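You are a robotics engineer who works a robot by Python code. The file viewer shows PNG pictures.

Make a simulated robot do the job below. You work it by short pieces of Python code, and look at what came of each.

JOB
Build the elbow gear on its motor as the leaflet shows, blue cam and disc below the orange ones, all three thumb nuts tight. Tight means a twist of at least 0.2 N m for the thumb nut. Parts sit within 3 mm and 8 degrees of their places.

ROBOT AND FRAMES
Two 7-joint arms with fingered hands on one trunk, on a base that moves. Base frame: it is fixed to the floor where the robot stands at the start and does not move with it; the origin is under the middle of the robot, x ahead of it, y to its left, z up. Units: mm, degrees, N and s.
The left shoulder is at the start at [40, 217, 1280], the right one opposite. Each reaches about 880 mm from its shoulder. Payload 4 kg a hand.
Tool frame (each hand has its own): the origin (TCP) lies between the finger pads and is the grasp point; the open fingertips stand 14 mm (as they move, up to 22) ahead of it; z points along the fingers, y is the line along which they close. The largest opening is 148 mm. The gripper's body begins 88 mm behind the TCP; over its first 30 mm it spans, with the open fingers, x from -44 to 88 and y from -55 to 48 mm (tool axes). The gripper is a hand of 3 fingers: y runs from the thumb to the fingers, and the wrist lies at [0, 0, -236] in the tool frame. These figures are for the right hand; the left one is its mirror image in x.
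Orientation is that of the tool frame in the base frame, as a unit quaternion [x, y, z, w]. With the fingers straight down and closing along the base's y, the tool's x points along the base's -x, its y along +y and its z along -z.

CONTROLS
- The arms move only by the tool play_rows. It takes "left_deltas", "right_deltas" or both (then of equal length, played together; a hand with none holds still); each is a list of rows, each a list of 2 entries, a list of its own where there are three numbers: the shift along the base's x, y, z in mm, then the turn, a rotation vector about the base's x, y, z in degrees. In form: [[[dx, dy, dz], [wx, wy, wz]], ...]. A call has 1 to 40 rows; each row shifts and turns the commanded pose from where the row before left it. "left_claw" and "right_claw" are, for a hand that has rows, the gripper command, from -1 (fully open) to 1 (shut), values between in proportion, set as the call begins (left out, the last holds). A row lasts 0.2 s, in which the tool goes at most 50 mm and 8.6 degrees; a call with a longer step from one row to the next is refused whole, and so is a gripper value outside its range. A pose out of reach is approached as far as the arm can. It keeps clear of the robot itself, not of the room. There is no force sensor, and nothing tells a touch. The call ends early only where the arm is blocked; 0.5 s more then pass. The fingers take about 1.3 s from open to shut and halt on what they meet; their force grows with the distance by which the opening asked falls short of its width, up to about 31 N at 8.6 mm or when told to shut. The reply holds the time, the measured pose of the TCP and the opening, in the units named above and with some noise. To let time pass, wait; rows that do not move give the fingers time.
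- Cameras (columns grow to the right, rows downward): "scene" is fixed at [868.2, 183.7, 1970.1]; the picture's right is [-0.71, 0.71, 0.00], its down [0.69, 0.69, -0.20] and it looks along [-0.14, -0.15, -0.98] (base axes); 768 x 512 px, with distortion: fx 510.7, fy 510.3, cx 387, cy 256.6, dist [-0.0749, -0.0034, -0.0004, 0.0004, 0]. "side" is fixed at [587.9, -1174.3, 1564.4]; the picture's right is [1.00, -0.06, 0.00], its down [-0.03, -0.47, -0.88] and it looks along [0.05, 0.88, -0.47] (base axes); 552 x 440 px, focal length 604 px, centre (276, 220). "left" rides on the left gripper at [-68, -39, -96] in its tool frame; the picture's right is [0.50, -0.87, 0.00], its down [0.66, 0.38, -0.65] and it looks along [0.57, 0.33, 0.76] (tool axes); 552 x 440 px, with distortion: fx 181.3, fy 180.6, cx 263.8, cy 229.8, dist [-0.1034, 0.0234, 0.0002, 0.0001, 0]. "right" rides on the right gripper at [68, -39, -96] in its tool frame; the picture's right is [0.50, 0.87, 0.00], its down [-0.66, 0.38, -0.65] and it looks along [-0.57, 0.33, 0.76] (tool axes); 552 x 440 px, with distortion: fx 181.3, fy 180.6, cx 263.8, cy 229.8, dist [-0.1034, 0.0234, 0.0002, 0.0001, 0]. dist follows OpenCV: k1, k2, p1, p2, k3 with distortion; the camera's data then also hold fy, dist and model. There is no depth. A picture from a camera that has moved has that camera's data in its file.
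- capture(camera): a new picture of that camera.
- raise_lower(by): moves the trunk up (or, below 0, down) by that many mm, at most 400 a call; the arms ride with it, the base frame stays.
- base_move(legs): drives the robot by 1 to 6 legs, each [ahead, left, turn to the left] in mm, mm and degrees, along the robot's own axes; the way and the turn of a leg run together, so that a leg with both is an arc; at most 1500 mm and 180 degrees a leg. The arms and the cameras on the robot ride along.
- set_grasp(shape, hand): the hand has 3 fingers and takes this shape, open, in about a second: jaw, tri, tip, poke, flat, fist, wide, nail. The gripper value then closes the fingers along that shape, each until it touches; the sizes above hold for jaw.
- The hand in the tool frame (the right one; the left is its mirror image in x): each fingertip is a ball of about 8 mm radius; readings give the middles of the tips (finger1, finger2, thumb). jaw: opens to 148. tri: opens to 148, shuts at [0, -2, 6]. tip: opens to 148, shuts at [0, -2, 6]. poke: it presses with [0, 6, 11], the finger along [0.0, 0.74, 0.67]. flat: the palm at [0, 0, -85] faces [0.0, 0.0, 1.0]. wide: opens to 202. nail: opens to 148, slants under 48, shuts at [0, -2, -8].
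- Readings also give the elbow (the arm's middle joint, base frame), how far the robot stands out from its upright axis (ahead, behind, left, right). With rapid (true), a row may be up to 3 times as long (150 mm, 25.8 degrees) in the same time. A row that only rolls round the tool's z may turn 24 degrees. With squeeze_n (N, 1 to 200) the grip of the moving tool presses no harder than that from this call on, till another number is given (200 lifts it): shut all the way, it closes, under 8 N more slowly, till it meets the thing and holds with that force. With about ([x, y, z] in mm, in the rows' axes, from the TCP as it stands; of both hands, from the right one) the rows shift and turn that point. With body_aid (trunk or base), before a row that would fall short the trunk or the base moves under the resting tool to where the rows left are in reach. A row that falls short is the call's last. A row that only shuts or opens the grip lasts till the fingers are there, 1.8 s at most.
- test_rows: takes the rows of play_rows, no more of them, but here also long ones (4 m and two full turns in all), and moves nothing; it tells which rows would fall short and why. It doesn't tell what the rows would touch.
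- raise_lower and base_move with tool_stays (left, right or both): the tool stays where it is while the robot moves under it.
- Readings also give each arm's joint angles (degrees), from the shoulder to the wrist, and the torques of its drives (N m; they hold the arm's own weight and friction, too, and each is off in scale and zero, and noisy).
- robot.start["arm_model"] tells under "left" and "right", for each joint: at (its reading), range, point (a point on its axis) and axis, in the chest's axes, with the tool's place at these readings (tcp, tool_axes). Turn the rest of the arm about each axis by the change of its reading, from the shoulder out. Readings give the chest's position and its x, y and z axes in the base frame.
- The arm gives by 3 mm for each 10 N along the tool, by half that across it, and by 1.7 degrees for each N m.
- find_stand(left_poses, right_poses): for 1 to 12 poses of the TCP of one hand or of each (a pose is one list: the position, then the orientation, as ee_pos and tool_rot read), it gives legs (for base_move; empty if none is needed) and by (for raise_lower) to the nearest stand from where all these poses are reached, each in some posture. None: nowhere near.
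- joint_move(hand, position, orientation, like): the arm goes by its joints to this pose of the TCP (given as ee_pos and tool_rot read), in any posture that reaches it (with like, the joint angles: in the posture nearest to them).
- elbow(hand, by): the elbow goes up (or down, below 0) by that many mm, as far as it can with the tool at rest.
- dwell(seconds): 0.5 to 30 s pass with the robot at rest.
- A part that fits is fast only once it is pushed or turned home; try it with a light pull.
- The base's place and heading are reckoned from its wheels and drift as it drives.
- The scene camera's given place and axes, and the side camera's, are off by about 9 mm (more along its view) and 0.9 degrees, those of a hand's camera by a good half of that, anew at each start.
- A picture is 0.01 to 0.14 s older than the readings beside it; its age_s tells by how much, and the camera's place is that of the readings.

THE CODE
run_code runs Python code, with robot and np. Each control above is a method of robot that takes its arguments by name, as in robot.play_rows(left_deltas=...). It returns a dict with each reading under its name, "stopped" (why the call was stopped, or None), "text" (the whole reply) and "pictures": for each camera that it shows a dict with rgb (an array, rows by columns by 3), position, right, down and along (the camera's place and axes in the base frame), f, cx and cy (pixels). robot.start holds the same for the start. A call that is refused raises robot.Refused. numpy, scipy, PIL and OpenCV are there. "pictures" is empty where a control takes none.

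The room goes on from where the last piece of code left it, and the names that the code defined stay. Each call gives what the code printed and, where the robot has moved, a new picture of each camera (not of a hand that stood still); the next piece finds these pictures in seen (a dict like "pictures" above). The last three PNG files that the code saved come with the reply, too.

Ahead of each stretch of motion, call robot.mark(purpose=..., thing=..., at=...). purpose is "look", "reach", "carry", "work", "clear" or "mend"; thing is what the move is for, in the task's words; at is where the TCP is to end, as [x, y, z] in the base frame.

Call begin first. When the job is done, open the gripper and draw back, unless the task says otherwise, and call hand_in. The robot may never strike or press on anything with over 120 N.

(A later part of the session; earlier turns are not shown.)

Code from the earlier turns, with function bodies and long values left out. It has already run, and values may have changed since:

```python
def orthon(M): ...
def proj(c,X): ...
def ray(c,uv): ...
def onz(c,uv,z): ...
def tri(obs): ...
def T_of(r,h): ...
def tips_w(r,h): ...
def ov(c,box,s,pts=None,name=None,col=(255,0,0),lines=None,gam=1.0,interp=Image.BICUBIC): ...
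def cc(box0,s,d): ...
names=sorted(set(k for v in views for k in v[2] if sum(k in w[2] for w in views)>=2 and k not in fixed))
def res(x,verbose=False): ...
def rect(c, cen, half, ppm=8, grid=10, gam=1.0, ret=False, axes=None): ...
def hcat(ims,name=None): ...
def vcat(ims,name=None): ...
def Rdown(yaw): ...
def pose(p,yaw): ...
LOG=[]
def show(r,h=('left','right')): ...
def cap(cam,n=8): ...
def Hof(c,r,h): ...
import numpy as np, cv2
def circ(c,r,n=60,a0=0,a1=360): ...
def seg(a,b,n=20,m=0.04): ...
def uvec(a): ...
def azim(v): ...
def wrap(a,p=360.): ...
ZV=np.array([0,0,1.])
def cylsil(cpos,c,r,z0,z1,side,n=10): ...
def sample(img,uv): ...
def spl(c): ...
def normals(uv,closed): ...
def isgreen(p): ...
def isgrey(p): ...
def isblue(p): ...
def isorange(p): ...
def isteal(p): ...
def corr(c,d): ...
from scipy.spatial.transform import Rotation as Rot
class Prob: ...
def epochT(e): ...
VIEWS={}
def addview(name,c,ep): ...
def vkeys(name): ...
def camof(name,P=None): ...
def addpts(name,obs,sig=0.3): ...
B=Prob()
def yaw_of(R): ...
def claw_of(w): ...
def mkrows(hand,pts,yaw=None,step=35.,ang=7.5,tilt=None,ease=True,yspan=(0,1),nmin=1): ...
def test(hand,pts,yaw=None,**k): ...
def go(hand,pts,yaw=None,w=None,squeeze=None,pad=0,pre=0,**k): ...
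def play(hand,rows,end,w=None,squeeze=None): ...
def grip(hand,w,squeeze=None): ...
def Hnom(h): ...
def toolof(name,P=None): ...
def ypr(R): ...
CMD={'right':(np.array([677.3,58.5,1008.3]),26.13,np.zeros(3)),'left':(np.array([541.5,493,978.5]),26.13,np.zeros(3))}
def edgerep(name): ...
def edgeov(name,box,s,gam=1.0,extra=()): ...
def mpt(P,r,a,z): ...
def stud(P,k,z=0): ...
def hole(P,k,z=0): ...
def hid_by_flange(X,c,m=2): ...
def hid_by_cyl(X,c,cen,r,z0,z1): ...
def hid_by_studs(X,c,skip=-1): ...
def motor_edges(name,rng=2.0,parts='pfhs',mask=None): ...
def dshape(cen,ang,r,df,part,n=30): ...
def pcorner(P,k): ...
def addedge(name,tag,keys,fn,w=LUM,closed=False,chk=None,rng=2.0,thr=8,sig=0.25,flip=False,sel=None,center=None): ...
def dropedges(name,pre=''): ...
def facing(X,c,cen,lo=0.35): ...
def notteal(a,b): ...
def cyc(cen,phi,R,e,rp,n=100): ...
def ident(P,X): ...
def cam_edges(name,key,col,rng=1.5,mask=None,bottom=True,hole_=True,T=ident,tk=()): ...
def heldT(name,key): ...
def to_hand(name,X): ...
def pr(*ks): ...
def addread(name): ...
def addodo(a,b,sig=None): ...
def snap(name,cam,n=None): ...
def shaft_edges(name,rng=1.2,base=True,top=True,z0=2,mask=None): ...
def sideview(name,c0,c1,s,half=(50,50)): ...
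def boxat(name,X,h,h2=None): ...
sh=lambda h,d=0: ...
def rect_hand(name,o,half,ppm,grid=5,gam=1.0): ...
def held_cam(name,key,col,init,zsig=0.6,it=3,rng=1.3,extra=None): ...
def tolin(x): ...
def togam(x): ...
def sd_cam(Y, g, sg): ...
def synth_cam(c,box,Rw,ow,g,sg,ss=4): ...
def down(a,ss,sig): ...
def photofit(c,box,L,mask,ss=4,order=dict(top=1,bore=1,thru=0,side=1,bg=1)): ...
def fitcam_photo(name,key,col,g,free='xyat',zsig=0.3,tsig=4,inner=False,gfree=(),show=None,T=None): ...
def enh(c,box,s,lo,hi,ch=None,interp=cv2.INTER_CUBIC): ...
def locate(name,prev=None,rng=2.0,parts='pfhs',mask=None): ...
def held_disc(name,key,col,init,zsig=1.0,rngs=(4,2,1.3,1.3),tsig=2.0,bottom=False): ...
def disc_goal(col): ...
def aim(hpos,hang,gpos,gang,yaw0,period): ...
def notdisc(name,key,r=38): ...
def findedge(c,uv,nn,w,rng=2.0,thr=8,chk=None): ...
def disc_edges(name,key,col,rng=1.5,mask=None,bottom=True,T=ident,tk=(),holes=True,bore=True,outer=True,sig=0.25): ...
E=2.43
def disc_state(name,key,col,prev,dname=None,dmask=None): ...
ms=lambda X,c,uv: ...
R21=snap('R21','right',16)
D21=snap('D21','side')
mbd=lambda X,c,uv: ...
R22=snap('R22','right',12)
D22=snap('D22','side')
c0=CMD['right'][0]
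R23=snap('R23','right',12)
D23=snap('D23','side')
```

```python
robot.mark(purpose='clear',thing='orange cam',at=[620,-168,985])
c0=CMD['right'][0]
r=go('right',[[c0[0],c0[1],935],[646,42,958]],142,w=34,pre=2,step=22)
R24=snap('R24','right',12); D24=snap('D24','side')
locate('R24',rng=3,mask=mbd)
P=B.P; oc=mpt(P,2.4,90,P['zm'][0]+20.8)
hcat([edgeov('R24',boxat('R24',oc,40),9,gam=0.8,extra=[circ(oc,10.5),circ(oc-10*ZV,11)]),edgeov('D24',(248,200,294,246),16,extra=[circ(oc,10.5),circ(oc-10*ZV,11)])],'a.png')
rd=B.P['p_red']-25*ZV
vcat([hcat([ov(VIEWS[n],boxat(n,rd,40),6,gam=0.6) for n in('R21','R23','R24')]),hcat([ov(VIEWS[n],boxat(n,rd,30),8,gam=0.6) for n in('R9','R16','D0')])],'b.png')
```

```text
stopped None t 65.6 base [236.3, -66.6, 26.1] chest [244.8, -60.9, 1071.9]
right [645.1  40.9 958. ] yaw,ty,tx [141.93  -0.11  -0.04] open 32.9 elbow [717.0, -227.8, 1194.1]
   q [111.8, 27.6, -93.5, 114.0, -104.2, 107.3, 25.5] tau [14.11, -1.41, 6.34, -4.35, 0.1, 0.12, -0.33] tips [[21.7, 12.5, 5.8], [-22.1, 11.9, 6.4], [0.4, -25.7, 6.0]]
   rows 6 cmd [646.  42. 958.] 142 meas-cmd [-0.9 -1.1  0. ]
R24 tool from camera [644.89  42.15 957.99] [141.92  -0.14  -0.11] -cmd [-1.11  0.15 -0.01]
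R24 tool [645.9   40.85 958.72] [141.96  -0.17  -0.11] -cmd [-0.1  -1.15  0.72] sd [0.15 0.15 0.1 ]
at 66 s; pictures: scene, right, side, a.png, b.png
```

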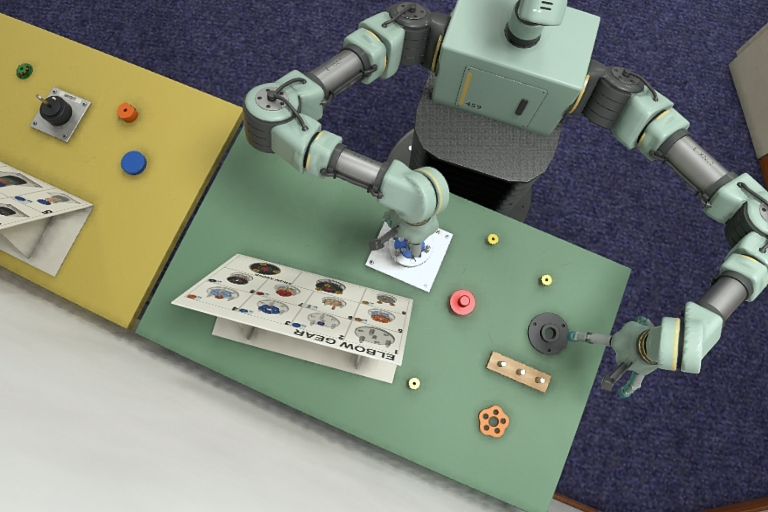

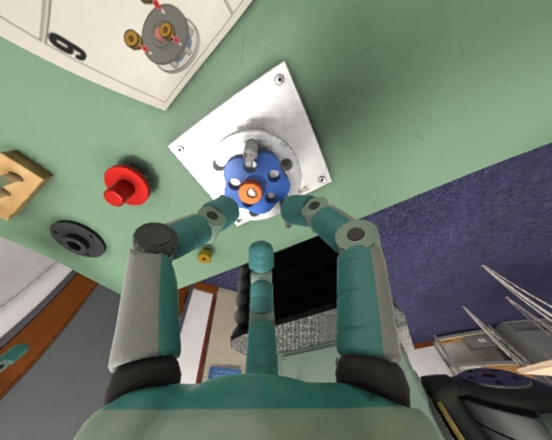

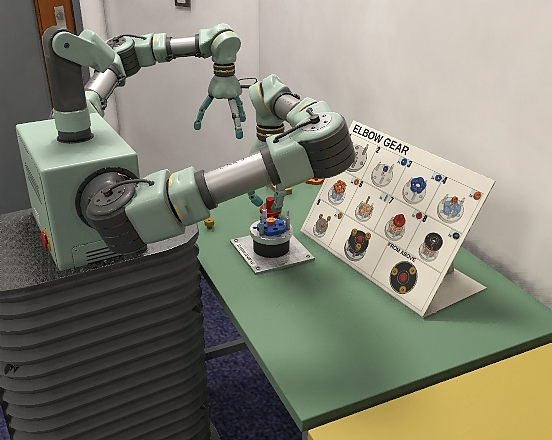

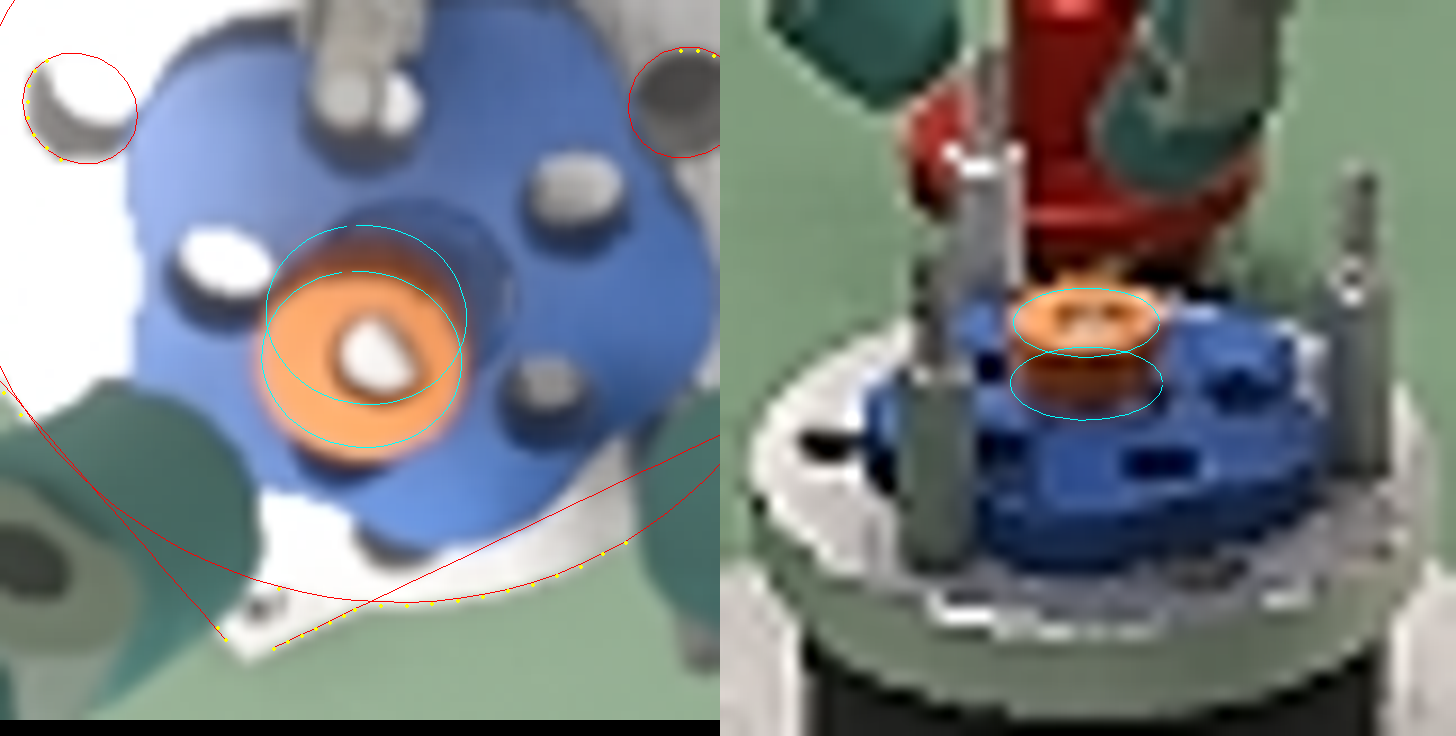

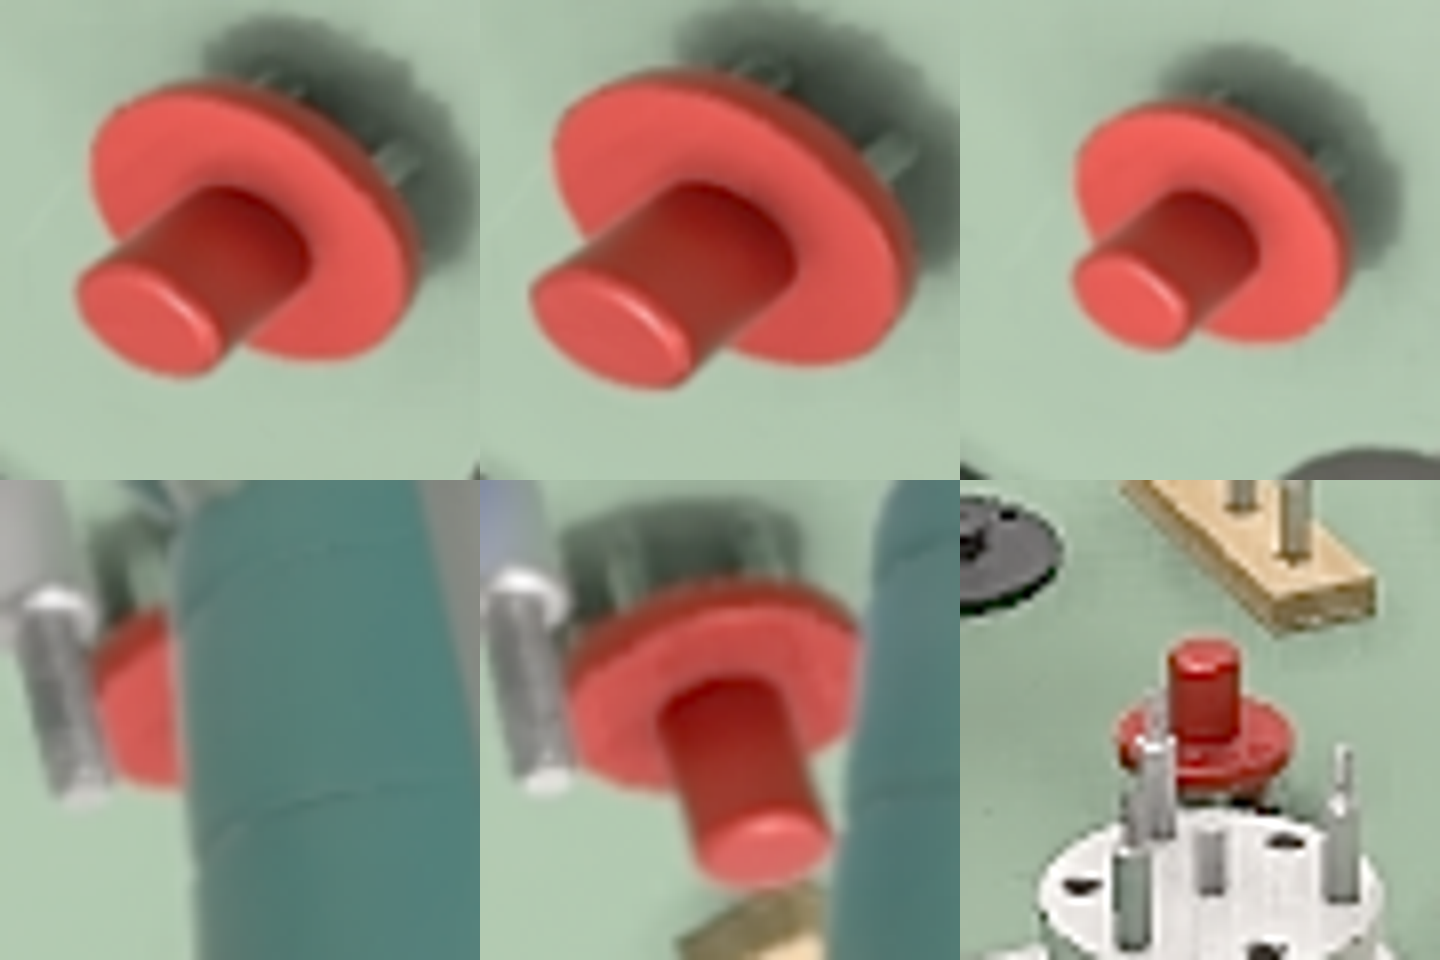

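```python
def ring_edges(name,key,tag,rfn,zfn,chk=None,sel=None,rng=1.5,n=48,thr=6,sig=0.25,T=ident,tk=(),w=None):
    cen=lambda P:np.r_[P[key][:2],zfn(P)]
    return addedge(name,key+tag,[key]+list(tk),lambda P,c:T(P,circ(cen(P),rfn(P),n)),w,True,chk,rng,thr,sig,sel=sel,center=lambda P,X:T(P,cen(P)[None]))
near=lambda key,lo=0.5:(lambda X,c,uv:facing(X,c,X.mean(0),lo)); far=lambda key,lo=0.0:(lambda X,c,uv:~facing(X,c,X.mean(0),lo))
B.par('ocs',[*oc[:2],oc[2]+1,oc[2]-9.5])
for it in range(3):
    for n in('R24','D24'):
        ring_edges(n,'ocs','t',lambda P:10.5,lambda P:P['ocs'][2],lambda a,b:isorange(a),None,1.3,thr=12)
        ring_edges(n,'ocs','b',lambda P:11,lambda P:P['ocs'][3],None,near('ocs',0.6),1.6,w=(0.6,0,-0.6))
    B.solve(['ocs'])
pr('ocs'); print(B.P['ocs'][:2]-B.P['mot'][:2],B.P['ocs'][2:]-B.P['zm'],'blue disc top',B.P['bds'][2]-B.P['zm']); edgerep('D24'); edgerep('R24')
hcat([edgeov('R24',boxat('R24',oc,18),20,gam=0.8),edgeov('D24',(259,209,283,233),30,gam=0.7)],'a.png')
```

```text
ocs [646.08  51.17 903.38 893.61] sd [0.14 0.09 0.25 0.31]
[-1.3   2.43] [21.83 12.06] blue disc top [10.76]
D24 ocst:47 +0.02/0.23 ocsb:14 -0.18/0.15
R24 pl0:50 +0.01/0.14 pl1:50 +0.04/0.15 pl2:27 +0.04/0.15 pl3:18 +0.11/0.07 fl:45 -0.12/0.38 h0:9 -0.16/0.24 s0+1:10 -0.12/0.09 h1:8 +0.01/0.24 ocst:47 -0.17/0.18 ocsb:14 +0.05/0.23
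at 66 s; pictures: a.png
```

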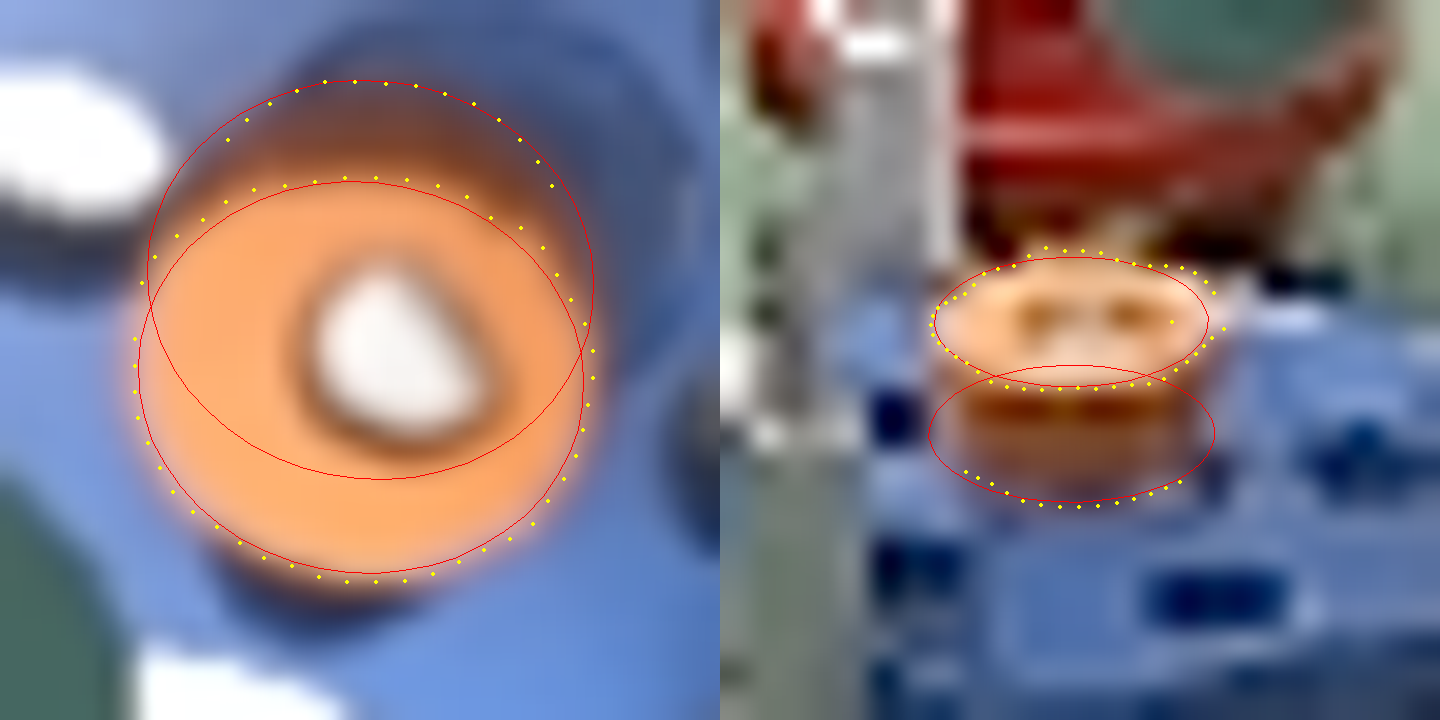

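```python
dropedges('R24','ocs'); dropedges('D24','ocs')
r=go('right',[[640,10,985],[620,-168,990]],92,step=42,ang=8)
robot.mark(purpose='reach',thing='orange disc',at=[794,446,836])
r=robot.base_move(legs=[[0,0,-28]],tool_stays='left'); show(r); print(r['text'][:300])
```

```text
stopped None t 67.7 base [236.3, -66.6, 26.1] chest [245.0, -61.2, 1071.1]
right [ 620.2 -170.9  990.3] yaw,ty,tx [92.03  0.32 -0.01] open 32.8 elbow [655.3, -445.0, 1176.7]
   q [122.1, 62.1, -89.8, 137.9, -99.6, 120.4, 61.0] tau [8.08, -6.6, 4.21, -5.89, -0.14, 0.24, -0.43] tips [[21.7, 12.5, 5.8], [-22.1, 11.9, 6.4], [0.4, -25.7, 6.0]]
   rows 8 cmd [ 620. -168.  990.] 92 meas-cmd [ 0.2 -2.9  0.3]
stopped None t 71.5 base [238.1, -62.5, 3.7] chest [243.4, -62.3, 1069.1]
left [540.8 491.5 978. ] yaw,ty,tx [26.13 -0.11  0.03] open 148.1 elbow [285.0, 520.3, 1097.0]
   q [144.6, 86.9, -119.4, 102.5, -143.6, 150.1, -112.5] tau [8.28, -11.79, 6.14, -1.8, -0.13, 0.0, -0.14] tips [[-70.8, 40.9, 6.4], [71.2, 40.7, 6.2], [0.5, -82.3, 5.5]]
right [ 548.8 -307.6  991.7] yaw,ty,tx [69.38  0.32  0.06] open 32.8 elbow [480.4, -574.4, 1175.4]
   q [122.0, 62.0, -90.0, 137.8, -99.7, 120.5, 60.8] tau [7.59, -6.07, 4.39, -5.14, -0.06, 0.07, -0.25] tips [[21.7, 12.5, 5.8], [-22.1, 11.9, 6.4], [0.4, -25.7, 6.0]]
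clock: 71.5
left_ee_pos: [540.8, 491.5, 978.0]
left_tool_rot: [-0.226, 0.974, 0.0, 0.001]
left_opening: 148.1
left_shape: jaw
left_fingertips: [[-70.8, 40.9, 6.4], [71.2, 40.7, 6.2], [0.5, -82.3, 5.5]]
left_joint angles: [144.6, 86.9, -119.4, 102.5, -143.6, 150.1, -112.5]
left_joint torques: [8.28,
at 71 s; pictures: scene, right, side
```

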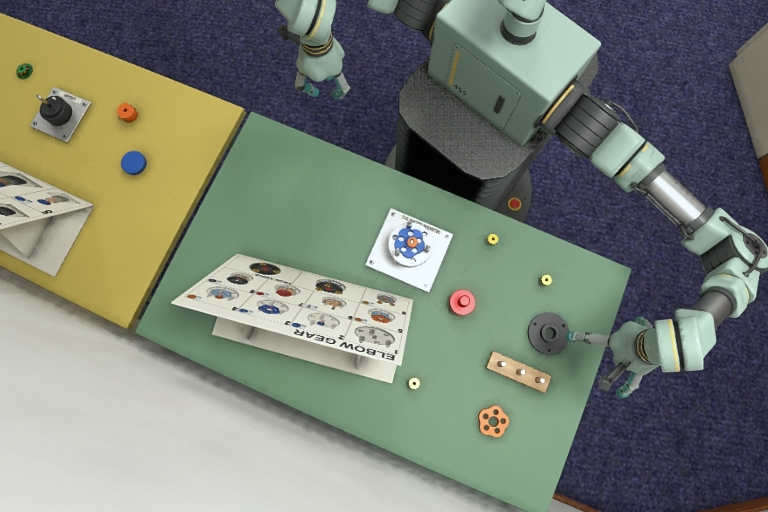

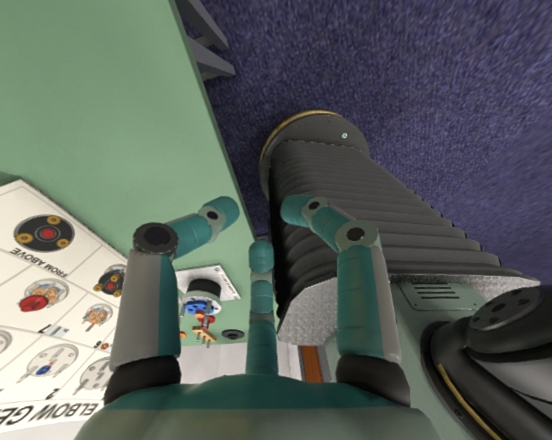

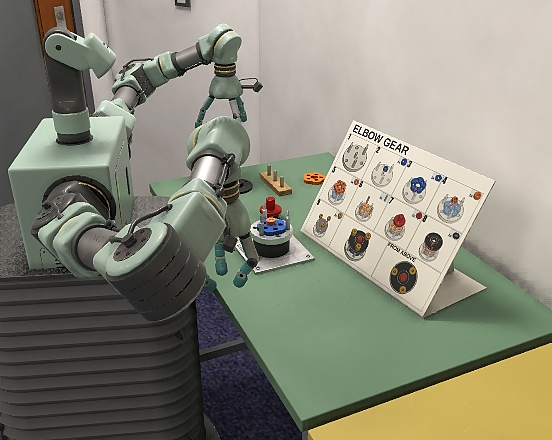

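```python
print(r['text'][-700:])
B.par('ep2',[0,0,0],[8,8,1]); EP=2
CMD['left']=(np.array([541.,492.,978.5]),26.13,np.zeros(3)); CMD['right']=(np.array([548.8,-306,991.]),69.4,np.zeros(3)); LOG[-1]['cmd']=dict(CMD)
L25=snap('L25','left'); R25=snap('R25','right'); S25=snap('S25','scene'); D25=snap('D25','side')
od=B.P['odisc']; print(od)
for yw in (26,60,100):
    test('left',[[700,470,960],[od[0],od[1],900],[od[0],od[1],835]],yw,step=42)
test('left',[[700,400,960],[857,267,900],[857,267,840]],60,step=42)
test('left',[[600,300,980],[647,49,980],[647,49,905]],60,step=42)
hcat([ov(L25,(240,0,552,200),3,proj(camof('L25'),[B.P['p_'+k] for k in names])),ov(R25,(170,250,260,360),6,proj(camof('R25'),[B.P['p_'+k] for k in names]))],'a.png')
```

```text
-0.13, 0.0, -0.14]
left_elbow: [285.0, 520.3, 1097.0]
right_ee_pos: [548.8, -307.6, 991.7]
right_tool_rot: [-0.569, 0.822, 0.002, -0.002]
right_opening: 32.8
right_shape: jaw
right_fingertips: [[21.7, 12.5, 5.8], [-22.1, 11.9, 6.4], [0.4, -25.7, 6.0]]
right_joint angles: [122.0, 62.0, -90.0, 137.8, -99.7, 120.5, 60.8]
right_joint torques: [7.59, -6.07, 4.39, -5.14, -0.06, 0.07, -0.25]
right_elbow: [480.4, -574.4, 1175.4]
trunk travel left (down, up): [-241.0, 265.0]
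robot x, y, heading: [238.1, -62.5, 3.7]
stands out: [440.0, 276.0, 644.0, 587.0]
chest position: [243.4, -62.3, 1069.1]
chest axes: [[0.9982, 0.0602, -0.0027], [-0.0602, 0.9982, -0.0008], [0.0027, 0.0009, 1.0]]
cut short: leg 1
L25 tool from camera [540.5 491.3 979. ] [26.27 -0.15  0.06] -cmd [-0.5 -0.7  0.5]
R25 tool from camera [ 547.15 -307.17  989.41] [69.37  0.34  0.1 ] -cmd [-1.65 -1.17 -1.59]
[794.25 446.2  831.03  -6.74]
11 every row is in reach
left fingertips at the last pose, as now bent (base frame): [[839.0, 514.0, 831.0], [711.0, 451.0, 830.0], [829.0, 372.0, 831.0]]
11 every row is in reach
left fingertips at the last pose, as now bent (base frame): [[793.0, 528.0, 831.0], [722.0, 405.0, 830.0], [864.0, 405.0, 831.0]]
12 every row is in reach
left fingertips at the last pose, as now bent (base frame): [[740.0, 508.0, 831.0], [765.0, 368.0, 830.0], [874.0, 460.0, 831.0]]
14 every row is in reach
left fingertips at the last pose, as now bent (base frame): [[856.0, 348.0, 836.0], [785.0, 225.0, 836.0], [927.0, 225.0, 836.0]]
16 every row is in reach
left fingertips at the last pose, as now bent (base frame): [[646.0, 130.0, 901.0], [575.0, 7.0, 900.0], [717.0, 7.0, 901.0]]
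at 71 s; pictures: scene, side, a.png
```

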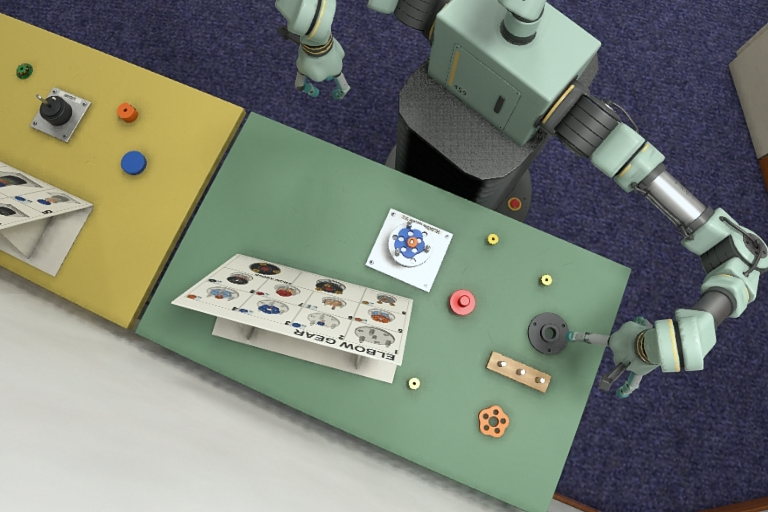

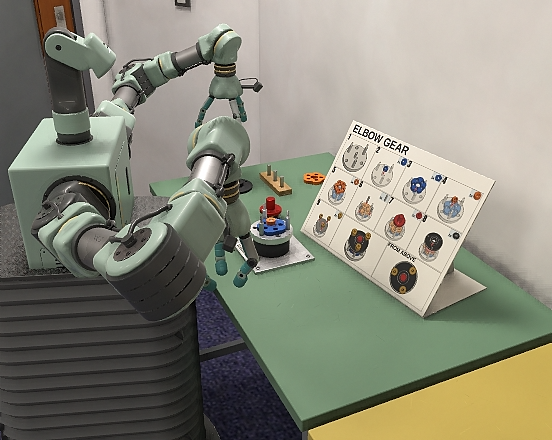

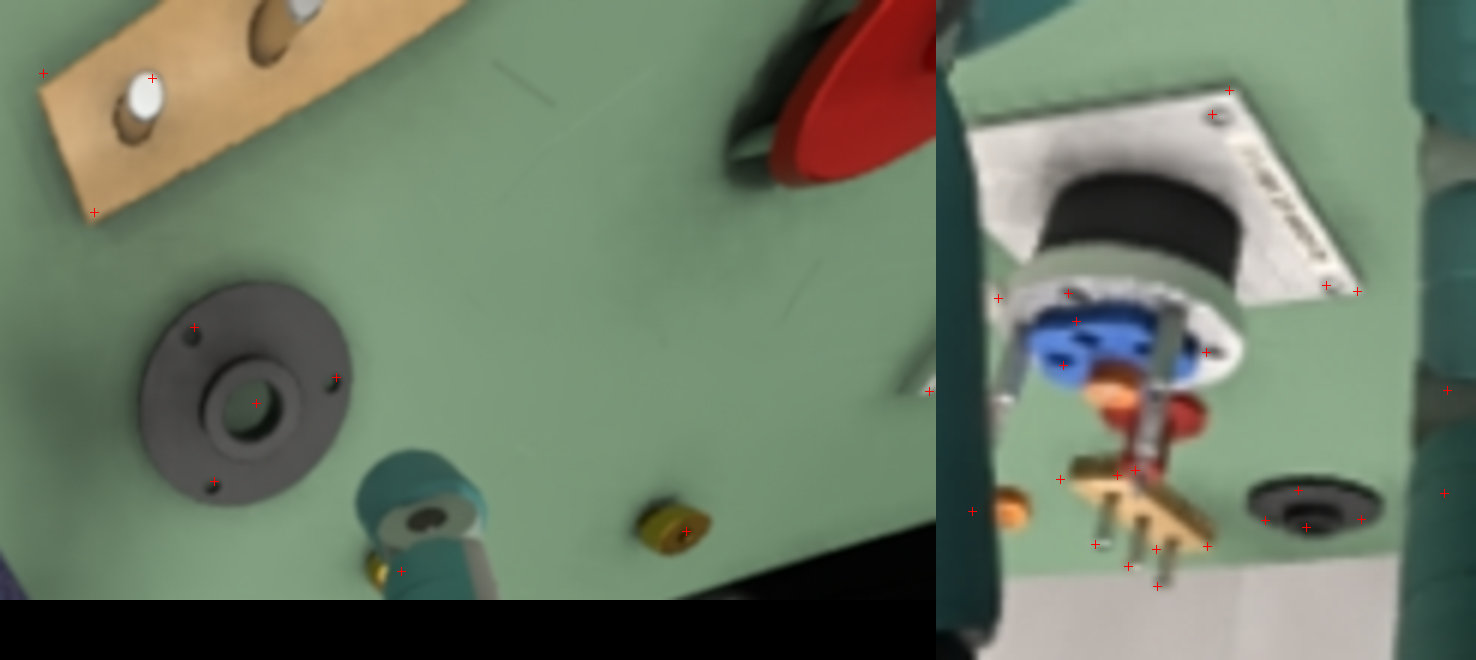

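```python
addpts('L25',cc((240,0),3,dict(p3=(146,95),w3=(38,90),w2=(92,224),c3=(192,336),c1=(334,383),c2=(212,488),hub=(253,409),n1=(682,534))),0.45)
addpts('R25',cc((170,250),6,dict(A=(297,86),B=(428,294),sA=(282,117),h2=(277,352),p1=(169,545),hub=(378,523))),0.45)
B.solve(['ep2','v_L25','v_R25']); motor_edges('R25',1.3,'pf',mask=lambda X,c,uv:(uv[:,0]>182)&~hid_by_cyl(X,c,B.P['bds'],37,881,893)); B.solve(it=3)
pr('ep2','he_left','he_right','v_L25','v_R25','odisc','mot','zm')
def w2r(p):
    Re,te=epochT(B.P['ep%d'%EP]); return Re.T@(np.array(p,float)-te)
yw=23.3-B.P['ep2'][2]; tgt=w2r(B.P['odisc'][:3]-Rot.from_euler('z',23.3,degrees=True).apply([-2.2,1.25,0])); print(tgt)
robot.mark(purpose='reach',thing='orange disc',at=[float(tgt[0]),float(tgt[1]),836])
r=go('left',[[700,465,970],[tgt[0],tgt[1],925],[tgt[0],tgt[1],880],[tgt[0],tgt[1],850]],yw,w=82,step=42)
L26=snap('L26','left'); D26=snap('D26','side')
edgeov('L26',(130,90,400,330),5,extra=[cyc(B.P['odisc'][:3],B.P['odisc'][3]+36,38,2.43,6.3)]).save('a.png')
```

```text
ep2 [ 0.95 -1.8  -0.31] sd [0.55 0.56 0.08]
   he_left [ 0.91  2.14 -6.4  -0.02  0.44  0.88] sd [0.78 0.68 0.79 0.09 0.08 0.08]
   he_right [ 2.53 -4.32 -3.49  0.14 -0.03  0.95] sd [0.18 0.29 0.32 0.03 0.03 0.04]
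   v_L25 [-0.22 -0.23  0.11 -0.02 -0.03  0.06] sd [0.45 0.45 0.44 0.05 0.05 0.05]
   v_R25 [-0.72  0.52 -1.32  0.02 -0.02 -0.01] sd [0.47 0.41 0.46 0.04 0.05 0.05]
   odisc [793.94 446.86 830.74  -6.75] sd [0.39 0.4  0.43 0.36]
   mot [646.89  48.99  21.2 ] sd [0.15 0.15 0.05]
   zm [881.33] sd [0.41]
[793.34 449.2  830.74]
stopped None t 74.3 base [238.1, -62.5, 3.7] chest [245.3, -63.7, 1070.4]
left [792.5 449.1 850. ] yaw,ty,tx [23.54 -0.09  0.14] open 81.4 elbow [508.1, 428.8, 1103.8]
   q [98.7, 49.3, -105.2, 55.8, -113.2, 103.8, -97.0] tau [20.15, -2.03, 5.33, -2.29, 0.01, 0.0, -0.13] tips [[-42.0, 23.7, 6.1], [42.0, 23.8, 5.1], [0.3, -48.8, 6.7]]
   rows 11 cmd [793.34 449.2  850.  ] 23.612547012477457 meas-cmd [-0.84 -0.1   0.  ]
L26 tool from camera [795.32 446.55 850.57] [23.23  0.1   0.19] -cmd [ 1.98 -2.65  0.57]
at 74 s; pictures: scene, left, side, a.png
```

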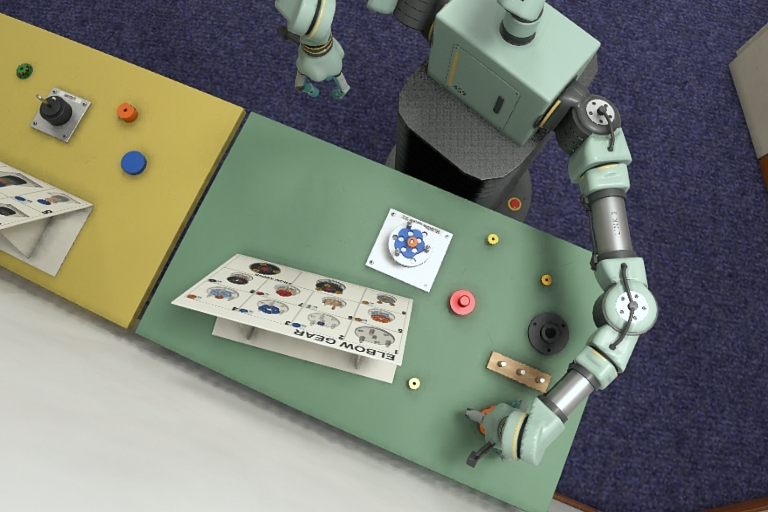

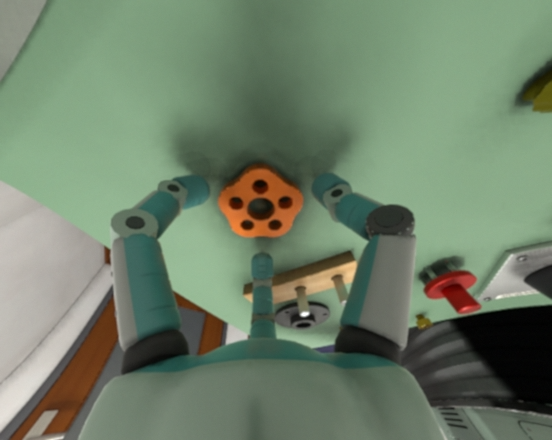

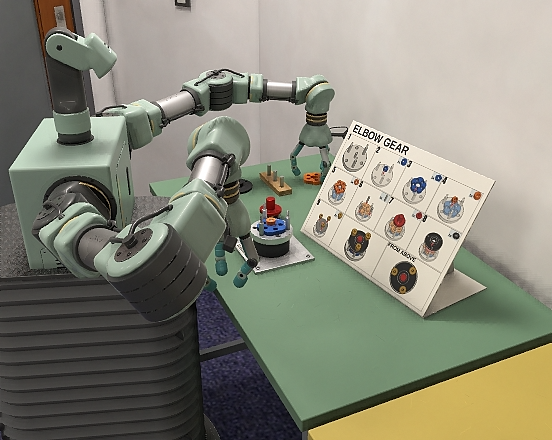

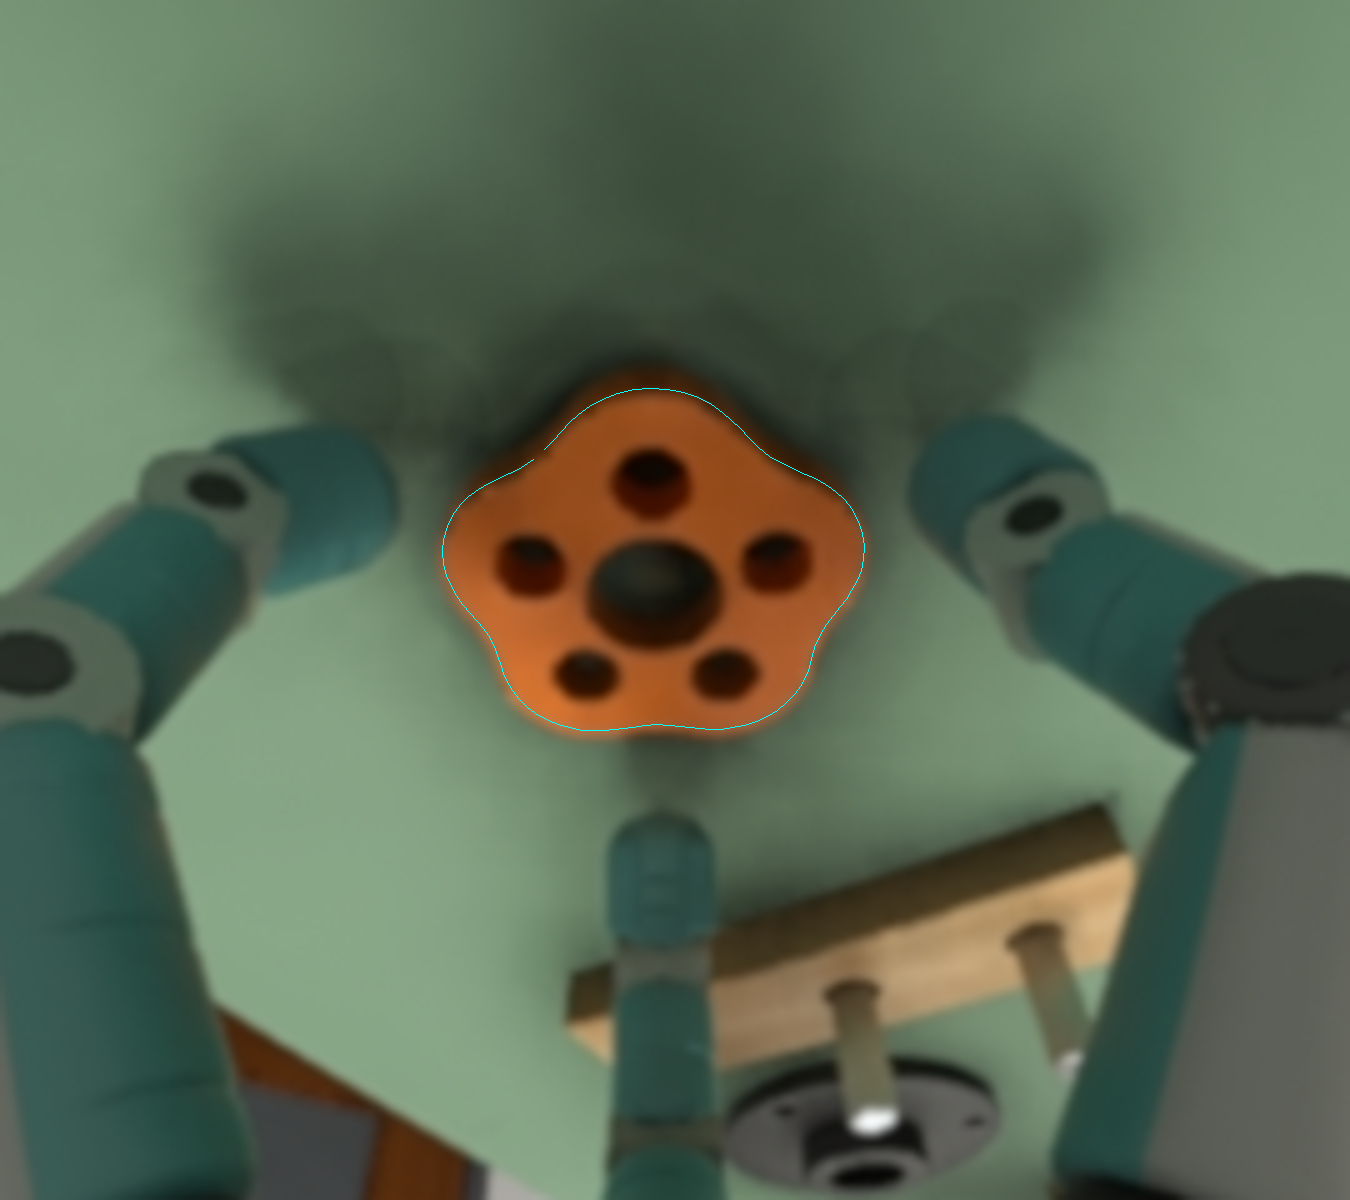

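```python
def snap(name,cam,n=None):
    c=cap(cam,n or (24 if cam=='left' else 10)); addview(name,c,EP if cam in('left','right') else 0)
    if cam in('left','right'):
        addread(name); p,R=toolof(name); print(name,'tool from camera',p,ypr(R),'(reckoned)-cmd',w2r(p)-CMD[cam][0])
    return c
addpts('L26',cc((130,90),5,dict(p2=(875,1120),w3=(566,1022),c2=(786,1111),c1=(976,1121))),0.5)
addpts('L26',{'C':(480.3,301.5),'sC':(521.5,258.5)},1.0)
for it in range(2):
    disc_edges('L26','odisc','o',1.5,bottom=False); disc_edges('S0','odisc','o',1.0,bottom=False); B.solve(it=3)
pr('ep2','he_left','v_L26','odisc','discg','eb_left'); edgerep('L26')
print({n[1:]:np.round(t[1](B.P),1).tolist() for n,t in B.terms.items() if n[0]=='pt' and np.abs(t[1](B.P)).max()>2.5})
print(toolof('L26')[0],w2r(toolof('L26')[0])-CMD['left'][0],to_hand('L26',B.P['odisc'][:3]))
p,R=toolof('L26'); tw=p+np.array(r['left_fingertips'])@R.T
edgeov('L26',(160,150,370,290),6,extra=[circ(t,8) for t in tw]).save('a.png')
```

```text
ep2 [ 1.59 -1.71 -0.22] sd [0.51 0.48 0.07]
   he_left [ 1.48  1.57 -7.19 -0.15  0.41  0.83] sd [0.66 0.61 0.61 0.07 0.07 0.06]
   v_L26 [-0.05 -0.45 -0.43  0.07  0.06 -0.03] sd [0.4  0.4  0.41 0.05 0.05 0.05]
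   odisc [793.83 446.61 830.82  -6.59] sd [0.38 0.38 0.42 0.13]
   discg [ 2.42  6.16 10.11 20.52  6.25 11.6 ] sd [0.02 0.04 0.08 0.03 0.02 0.02]
   eb_left [0.64] sd [0.03]
L26 odisctop:107 -0.10/0.31 odiscbore:40 -0.01/0.16 odisch0:24 -0.06/0.17 odisch1:24 -0.04/0.25 odisch2:24 +0.06/0.20 odisch3:24 -0.13/0.10 odisch4:24 -0.04/0.16
{('D0', 'red'): [0.3, 2.7], ('D0', 'hub'): [-0.1, 2.6], ('R0', 'n3'): [0.9, 3.5], ('R0', 'od'): [-0.8, 2.8], ('R2', 'od'): [1.2, 3.7], ('R6', 'n1'): [3.3, 6.3], ('R6', 'od'): [0.1, 3.1], ('L26', 'c2'): [14.5, 27.9], ('L26', 'C'): [29.4, -46.3]}
[796.05 446.71 850.51] [-0.41 -0.2   0.51] [ -2.09   0.73 -19.69]
at 74 s; pictures: a.png
```

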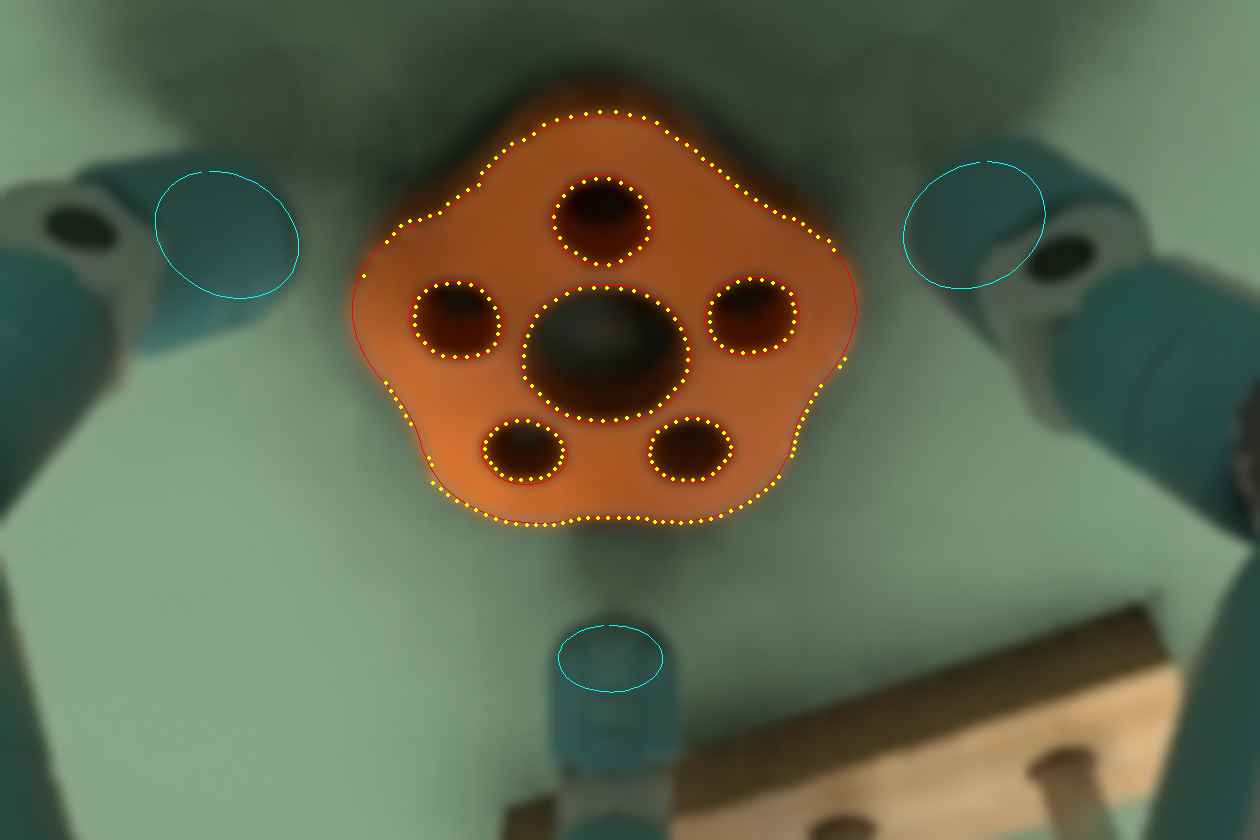

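```python
for k in (('pt','L26','c2'),('pt','L26','C'),('pt','R6','n1')): B.terms.pop(k)
addpts('L26',cc((130,90),5,dict(c3=(786,1111))),0.5); addpts('L26',{'B':(480.3,301.5)},1.0)
c0=CMD['left'][0]
r=go('left',[[c0[0]+0.3,c0[1]-0.3,834.7]],step=8)
r=grip('left',0,15)
L27=snap('L27','left'); D27=snap('D27','side'); addodo('L26','L27')
T=held_disc('L27','ho27','o',[-2.1,1,-4.6,-6.6-23.3]); edgerep('L27')
B.term(('tie','ho27'),['ho27','v_L27','odisc'],lambda P:(heldT('L27','ho27')(P,P['ho27'][None,:3])[0]-P['odisc'][:3])/[1.5,1.5,0.3])
B.solve(it=3); pr('ho27','ho27_t','he_left','ep2')
edgeov('L27',(160,150,370,290),6).save('a.png')
```

```text
stopped None t 76.0 base [238.1, -62.5, 3.7] chest [245.3, -63.6, 1070.4]
left [792.8 448.7 835.6] yaw,ty,tx [23.54 -0.09  0.14] open 81.4 elbow [509.1, 429.2, 1097.8]
   q [97.1, 49.6, -104.7, 56.3, -112.9, 102.1, -95.9] tau [20.37, -0.95, 5.5, -1.82, -0.05, -0.01, -0.11] tips [[-42.0, 23.7, 6.1], [42.0, 23.8, 5.1], [0.3, -48.8, 6.7]]
   rows 2 cmd [793.64 448.9  834.7 ] 23.612547012477457 meas-cmd [-0.84 -0.2   0.9 ]
stopped None t 77.5 base [238.1, -62.5, 3.7] chest [245.4, -63.5, 1070.4]
left [792.8 448.8 835.5] yaw,ty,tx [23.54  0.02  0.11] open 57.8 elbow [511.4, 429.2, 1095.9]
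   q [97.1, 49.6, -104.7, 56.3, -112.9, 102.1, -95.9] tau [19.6, -1.32, 5.72, -1.9, -0.04, -0.13, -0.07] tips [[-33.1, 18.2, 5.2], [33.3, 19.6, 6.5], [0.5, -35.2, 5.9]]
   rows 1 cmd [793.64 448.9  834.7 ] 23.612547012477457 meas-cmd [-0.84 -0.1   0.8 ]
L27 tool from camera [795.26 447.82 836.03] [23.48  0.01  0.11] (reckoned)-cmd [-1.51  1.21  1.33]
   ho27 [ -3.74   3.12  -5.42 -29.61] sd [0.12 0.08 0.18 0.11]
   ho27_t [-0.24 -0.84] sd [0.19 0.19]
   centre top [790.59 449.2  830.62] hole azimuth -6.135697131791442
L27 ho27top:75 -0.04/0.53 ho27bore:40 -0.07/0.24 ho27h0:24 -0.21/0.15 ho27h1:24 -0.12/0.21 ho27h2:24 +0.11/0.14 ho27h3:24 -0.03/0.17 ho27h4:24 -0.11/0.21
   ho27 [ -3.68   2.82  -5.09 -29.67] sd [0.57 0.59 0.46 0.12]
   ho27_t [-0.28 -0.96] sd [0.2  0.19]
   he_left [ 1.85  1.69 -7.38 -0.12  0.36  0.85] sd [0.64 0.57 0.54 0.07 0.06 0.06]
   ep2 [ 1.08 -1.58 -0.32] sd [0.49 0.45 0.06]
at 77 s; pictures: scene, left, side, a.png
```

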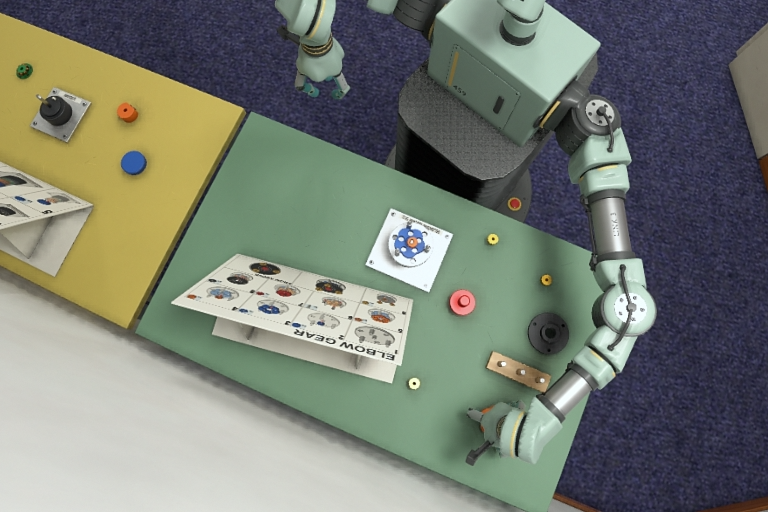

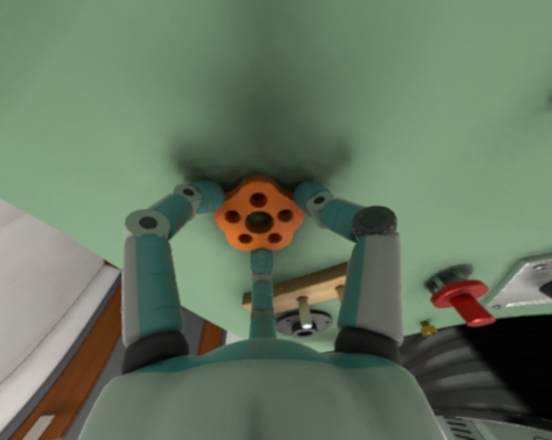

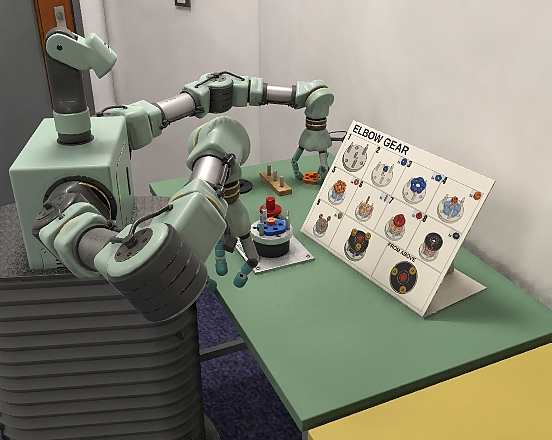

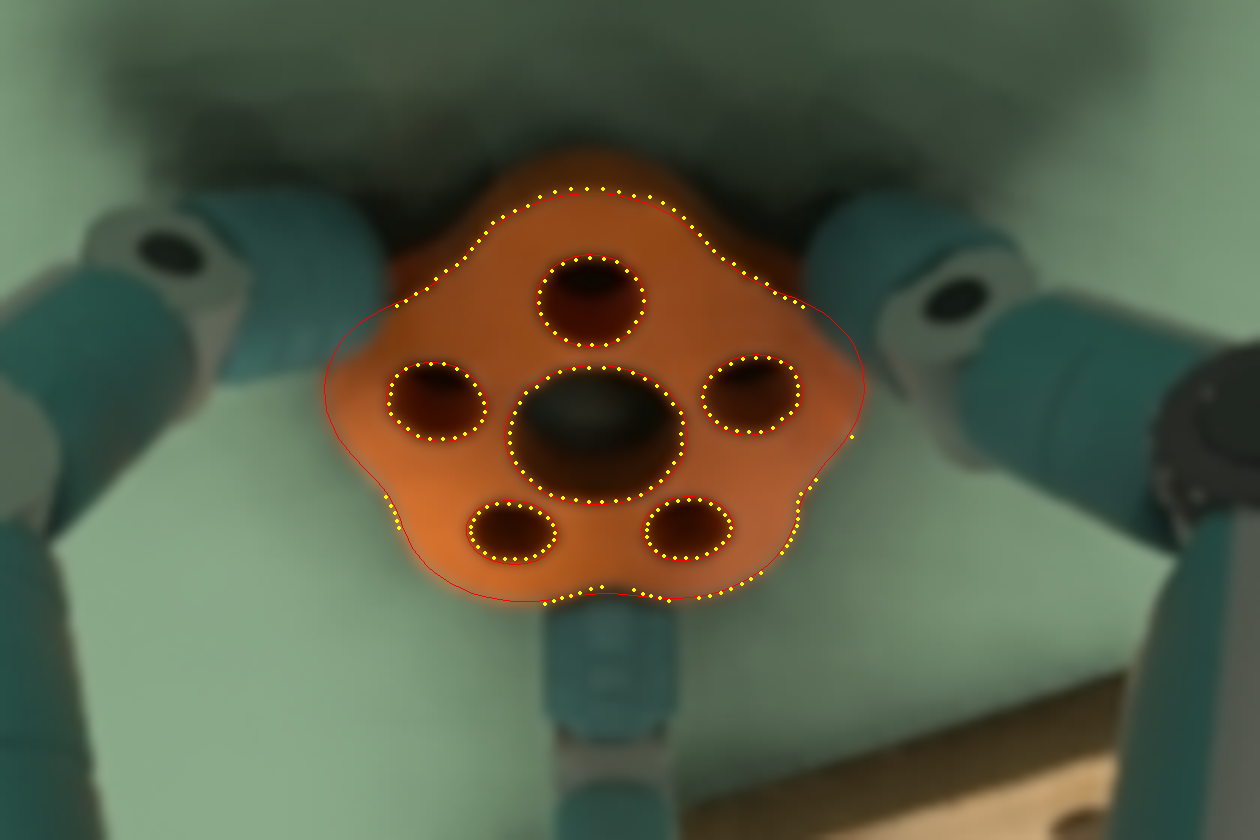

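```python
B.term(('tie','ho27'),['ho27','v_L27','odisc'],lambda P:(heldT('L27','ho27')(P,P['ho27'][None,:3])[0]-P['odisc'][:3])/[30,30,0.3])
def disc_goal(col):
    a0=B.P['mot'][2]-90; th=a0 if col=='b' else a0+180
    return mpt(B.P,0,0,B.P['zm'][0]+(10.7 if col=='b' else 21.2))+E*uvec(th), a0
g,a=disc_goal('o'); tp,yw=aim(P['ho27'][:3],P['ho27'][3],g,a,25,72); tr=w2r(tp); yw-=P['ep2'][2]; print(tp,tr,yw)
robot.mark(purpose='carry',thing='orange disc',at=[float(v) for v in tr])
c0=CMD['left'][0]
r=go('left',[[c0[0],c0[1],920],[680,330,975],[tr[0]-10,tr[1]+60,985],[tr[0]+0.5,tr[1],985],[tr[0]+0.5,tr[1],952]],yw,step=42)
L28=snap('L28','left'); D28=snap('D28','side'); R28=snap('R28','right')
T=held_disc('L28','ho28','o',P['ho27'],bottom=True)
m28=lambda X,c,uv,f=notdisc('L28','ho28'):f(X,c,uv)&mbd(X,c,uv)
locate('L28',rng=3.5,mask=m28); edgerep('L28')
print(T(P,P['ho28'][None,:3]),g)
hcat([edgeov('L28',(160,40,370,280),4),edgeov('D28',(240,180,305,250),12)],'a.png')
```

```text
[650.65  50.89 907.77] [649.57  52.5  907.77] 33.19627938543707
stopped None t 82.2 base [238.1, -62.5, 3.7] chest [245.0, -64.6, 1070.7]
left [649.3  52.4 954.3] yaw,ty,tx [33.46 -0.22  0.07] open 57.3 elbow [580.2, 320.2, 1159.0]
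   q [105.6, 28.8, -86.6, 113.9, -111.8, 115.4, -12.2] tau [18.09, 0.04, 6.5, -2.34, -0.1, -0.1, -0.13] tips [[-32.2, 19.1, 5.0], [33.3, 19.6, 6.5], [0.5, -35.2, 5.9]]
   rows 17 cmd [650.07  52.5  952.  ] 33.19627938543707 meas-cmd [-0.77 -0.1   2.3 ]
L28 tool from camera [649.4   50.56 954.54] [33.19 -0.11  0.04] (reckoned)-cmd [-1.75 -0.34  2.54]
R28 tool from camera [ 547.49 -310.52  989.06] [69.    0.31  0.14] (reckoned)-cmd [-0.34 -3.49 -1.94]
   ho28 [ -4.44   2.94  -5.18 -29.15] sd [0.1  0.07 0.16 0.12]
   ho28_t [-0.34 -0.58] sd [0.19 0.18]
   centre top [644.09  50.59 949.35] hole azimuth 4.037398480564363
L28 tool [650.04  50.82 953.85] [33.14 -0.13  0.01] -cmd [-0.03 -1.68  1.85] sd [0.17 0.16 0.13]
L28 ho28top:64 +0.17/0.54 ho28bot:15 +0.11/0.29 ho28bore:30 -0.05/0.34 ho28h0:21 -0.14/0.36 ho28h1:24 -0.03/0.26 ho28h2:20 +0.09/0.23 ho28h3:19 +0.00/0.22 ho28h4:23 -0.12/0.35 pl0:49 +0.05/0.13 pl1:50 -0.03/0.12 pl2:26 -0.03/0.09 fl:35 +0.32/0.44 h0:8 -0.15/0.31 h1:9 -0.33/0.13
[[644.73  50.85 948.66]] [646.03  51.26 902.68]
at 82 s; pictures: scene, left, side, a.png
```

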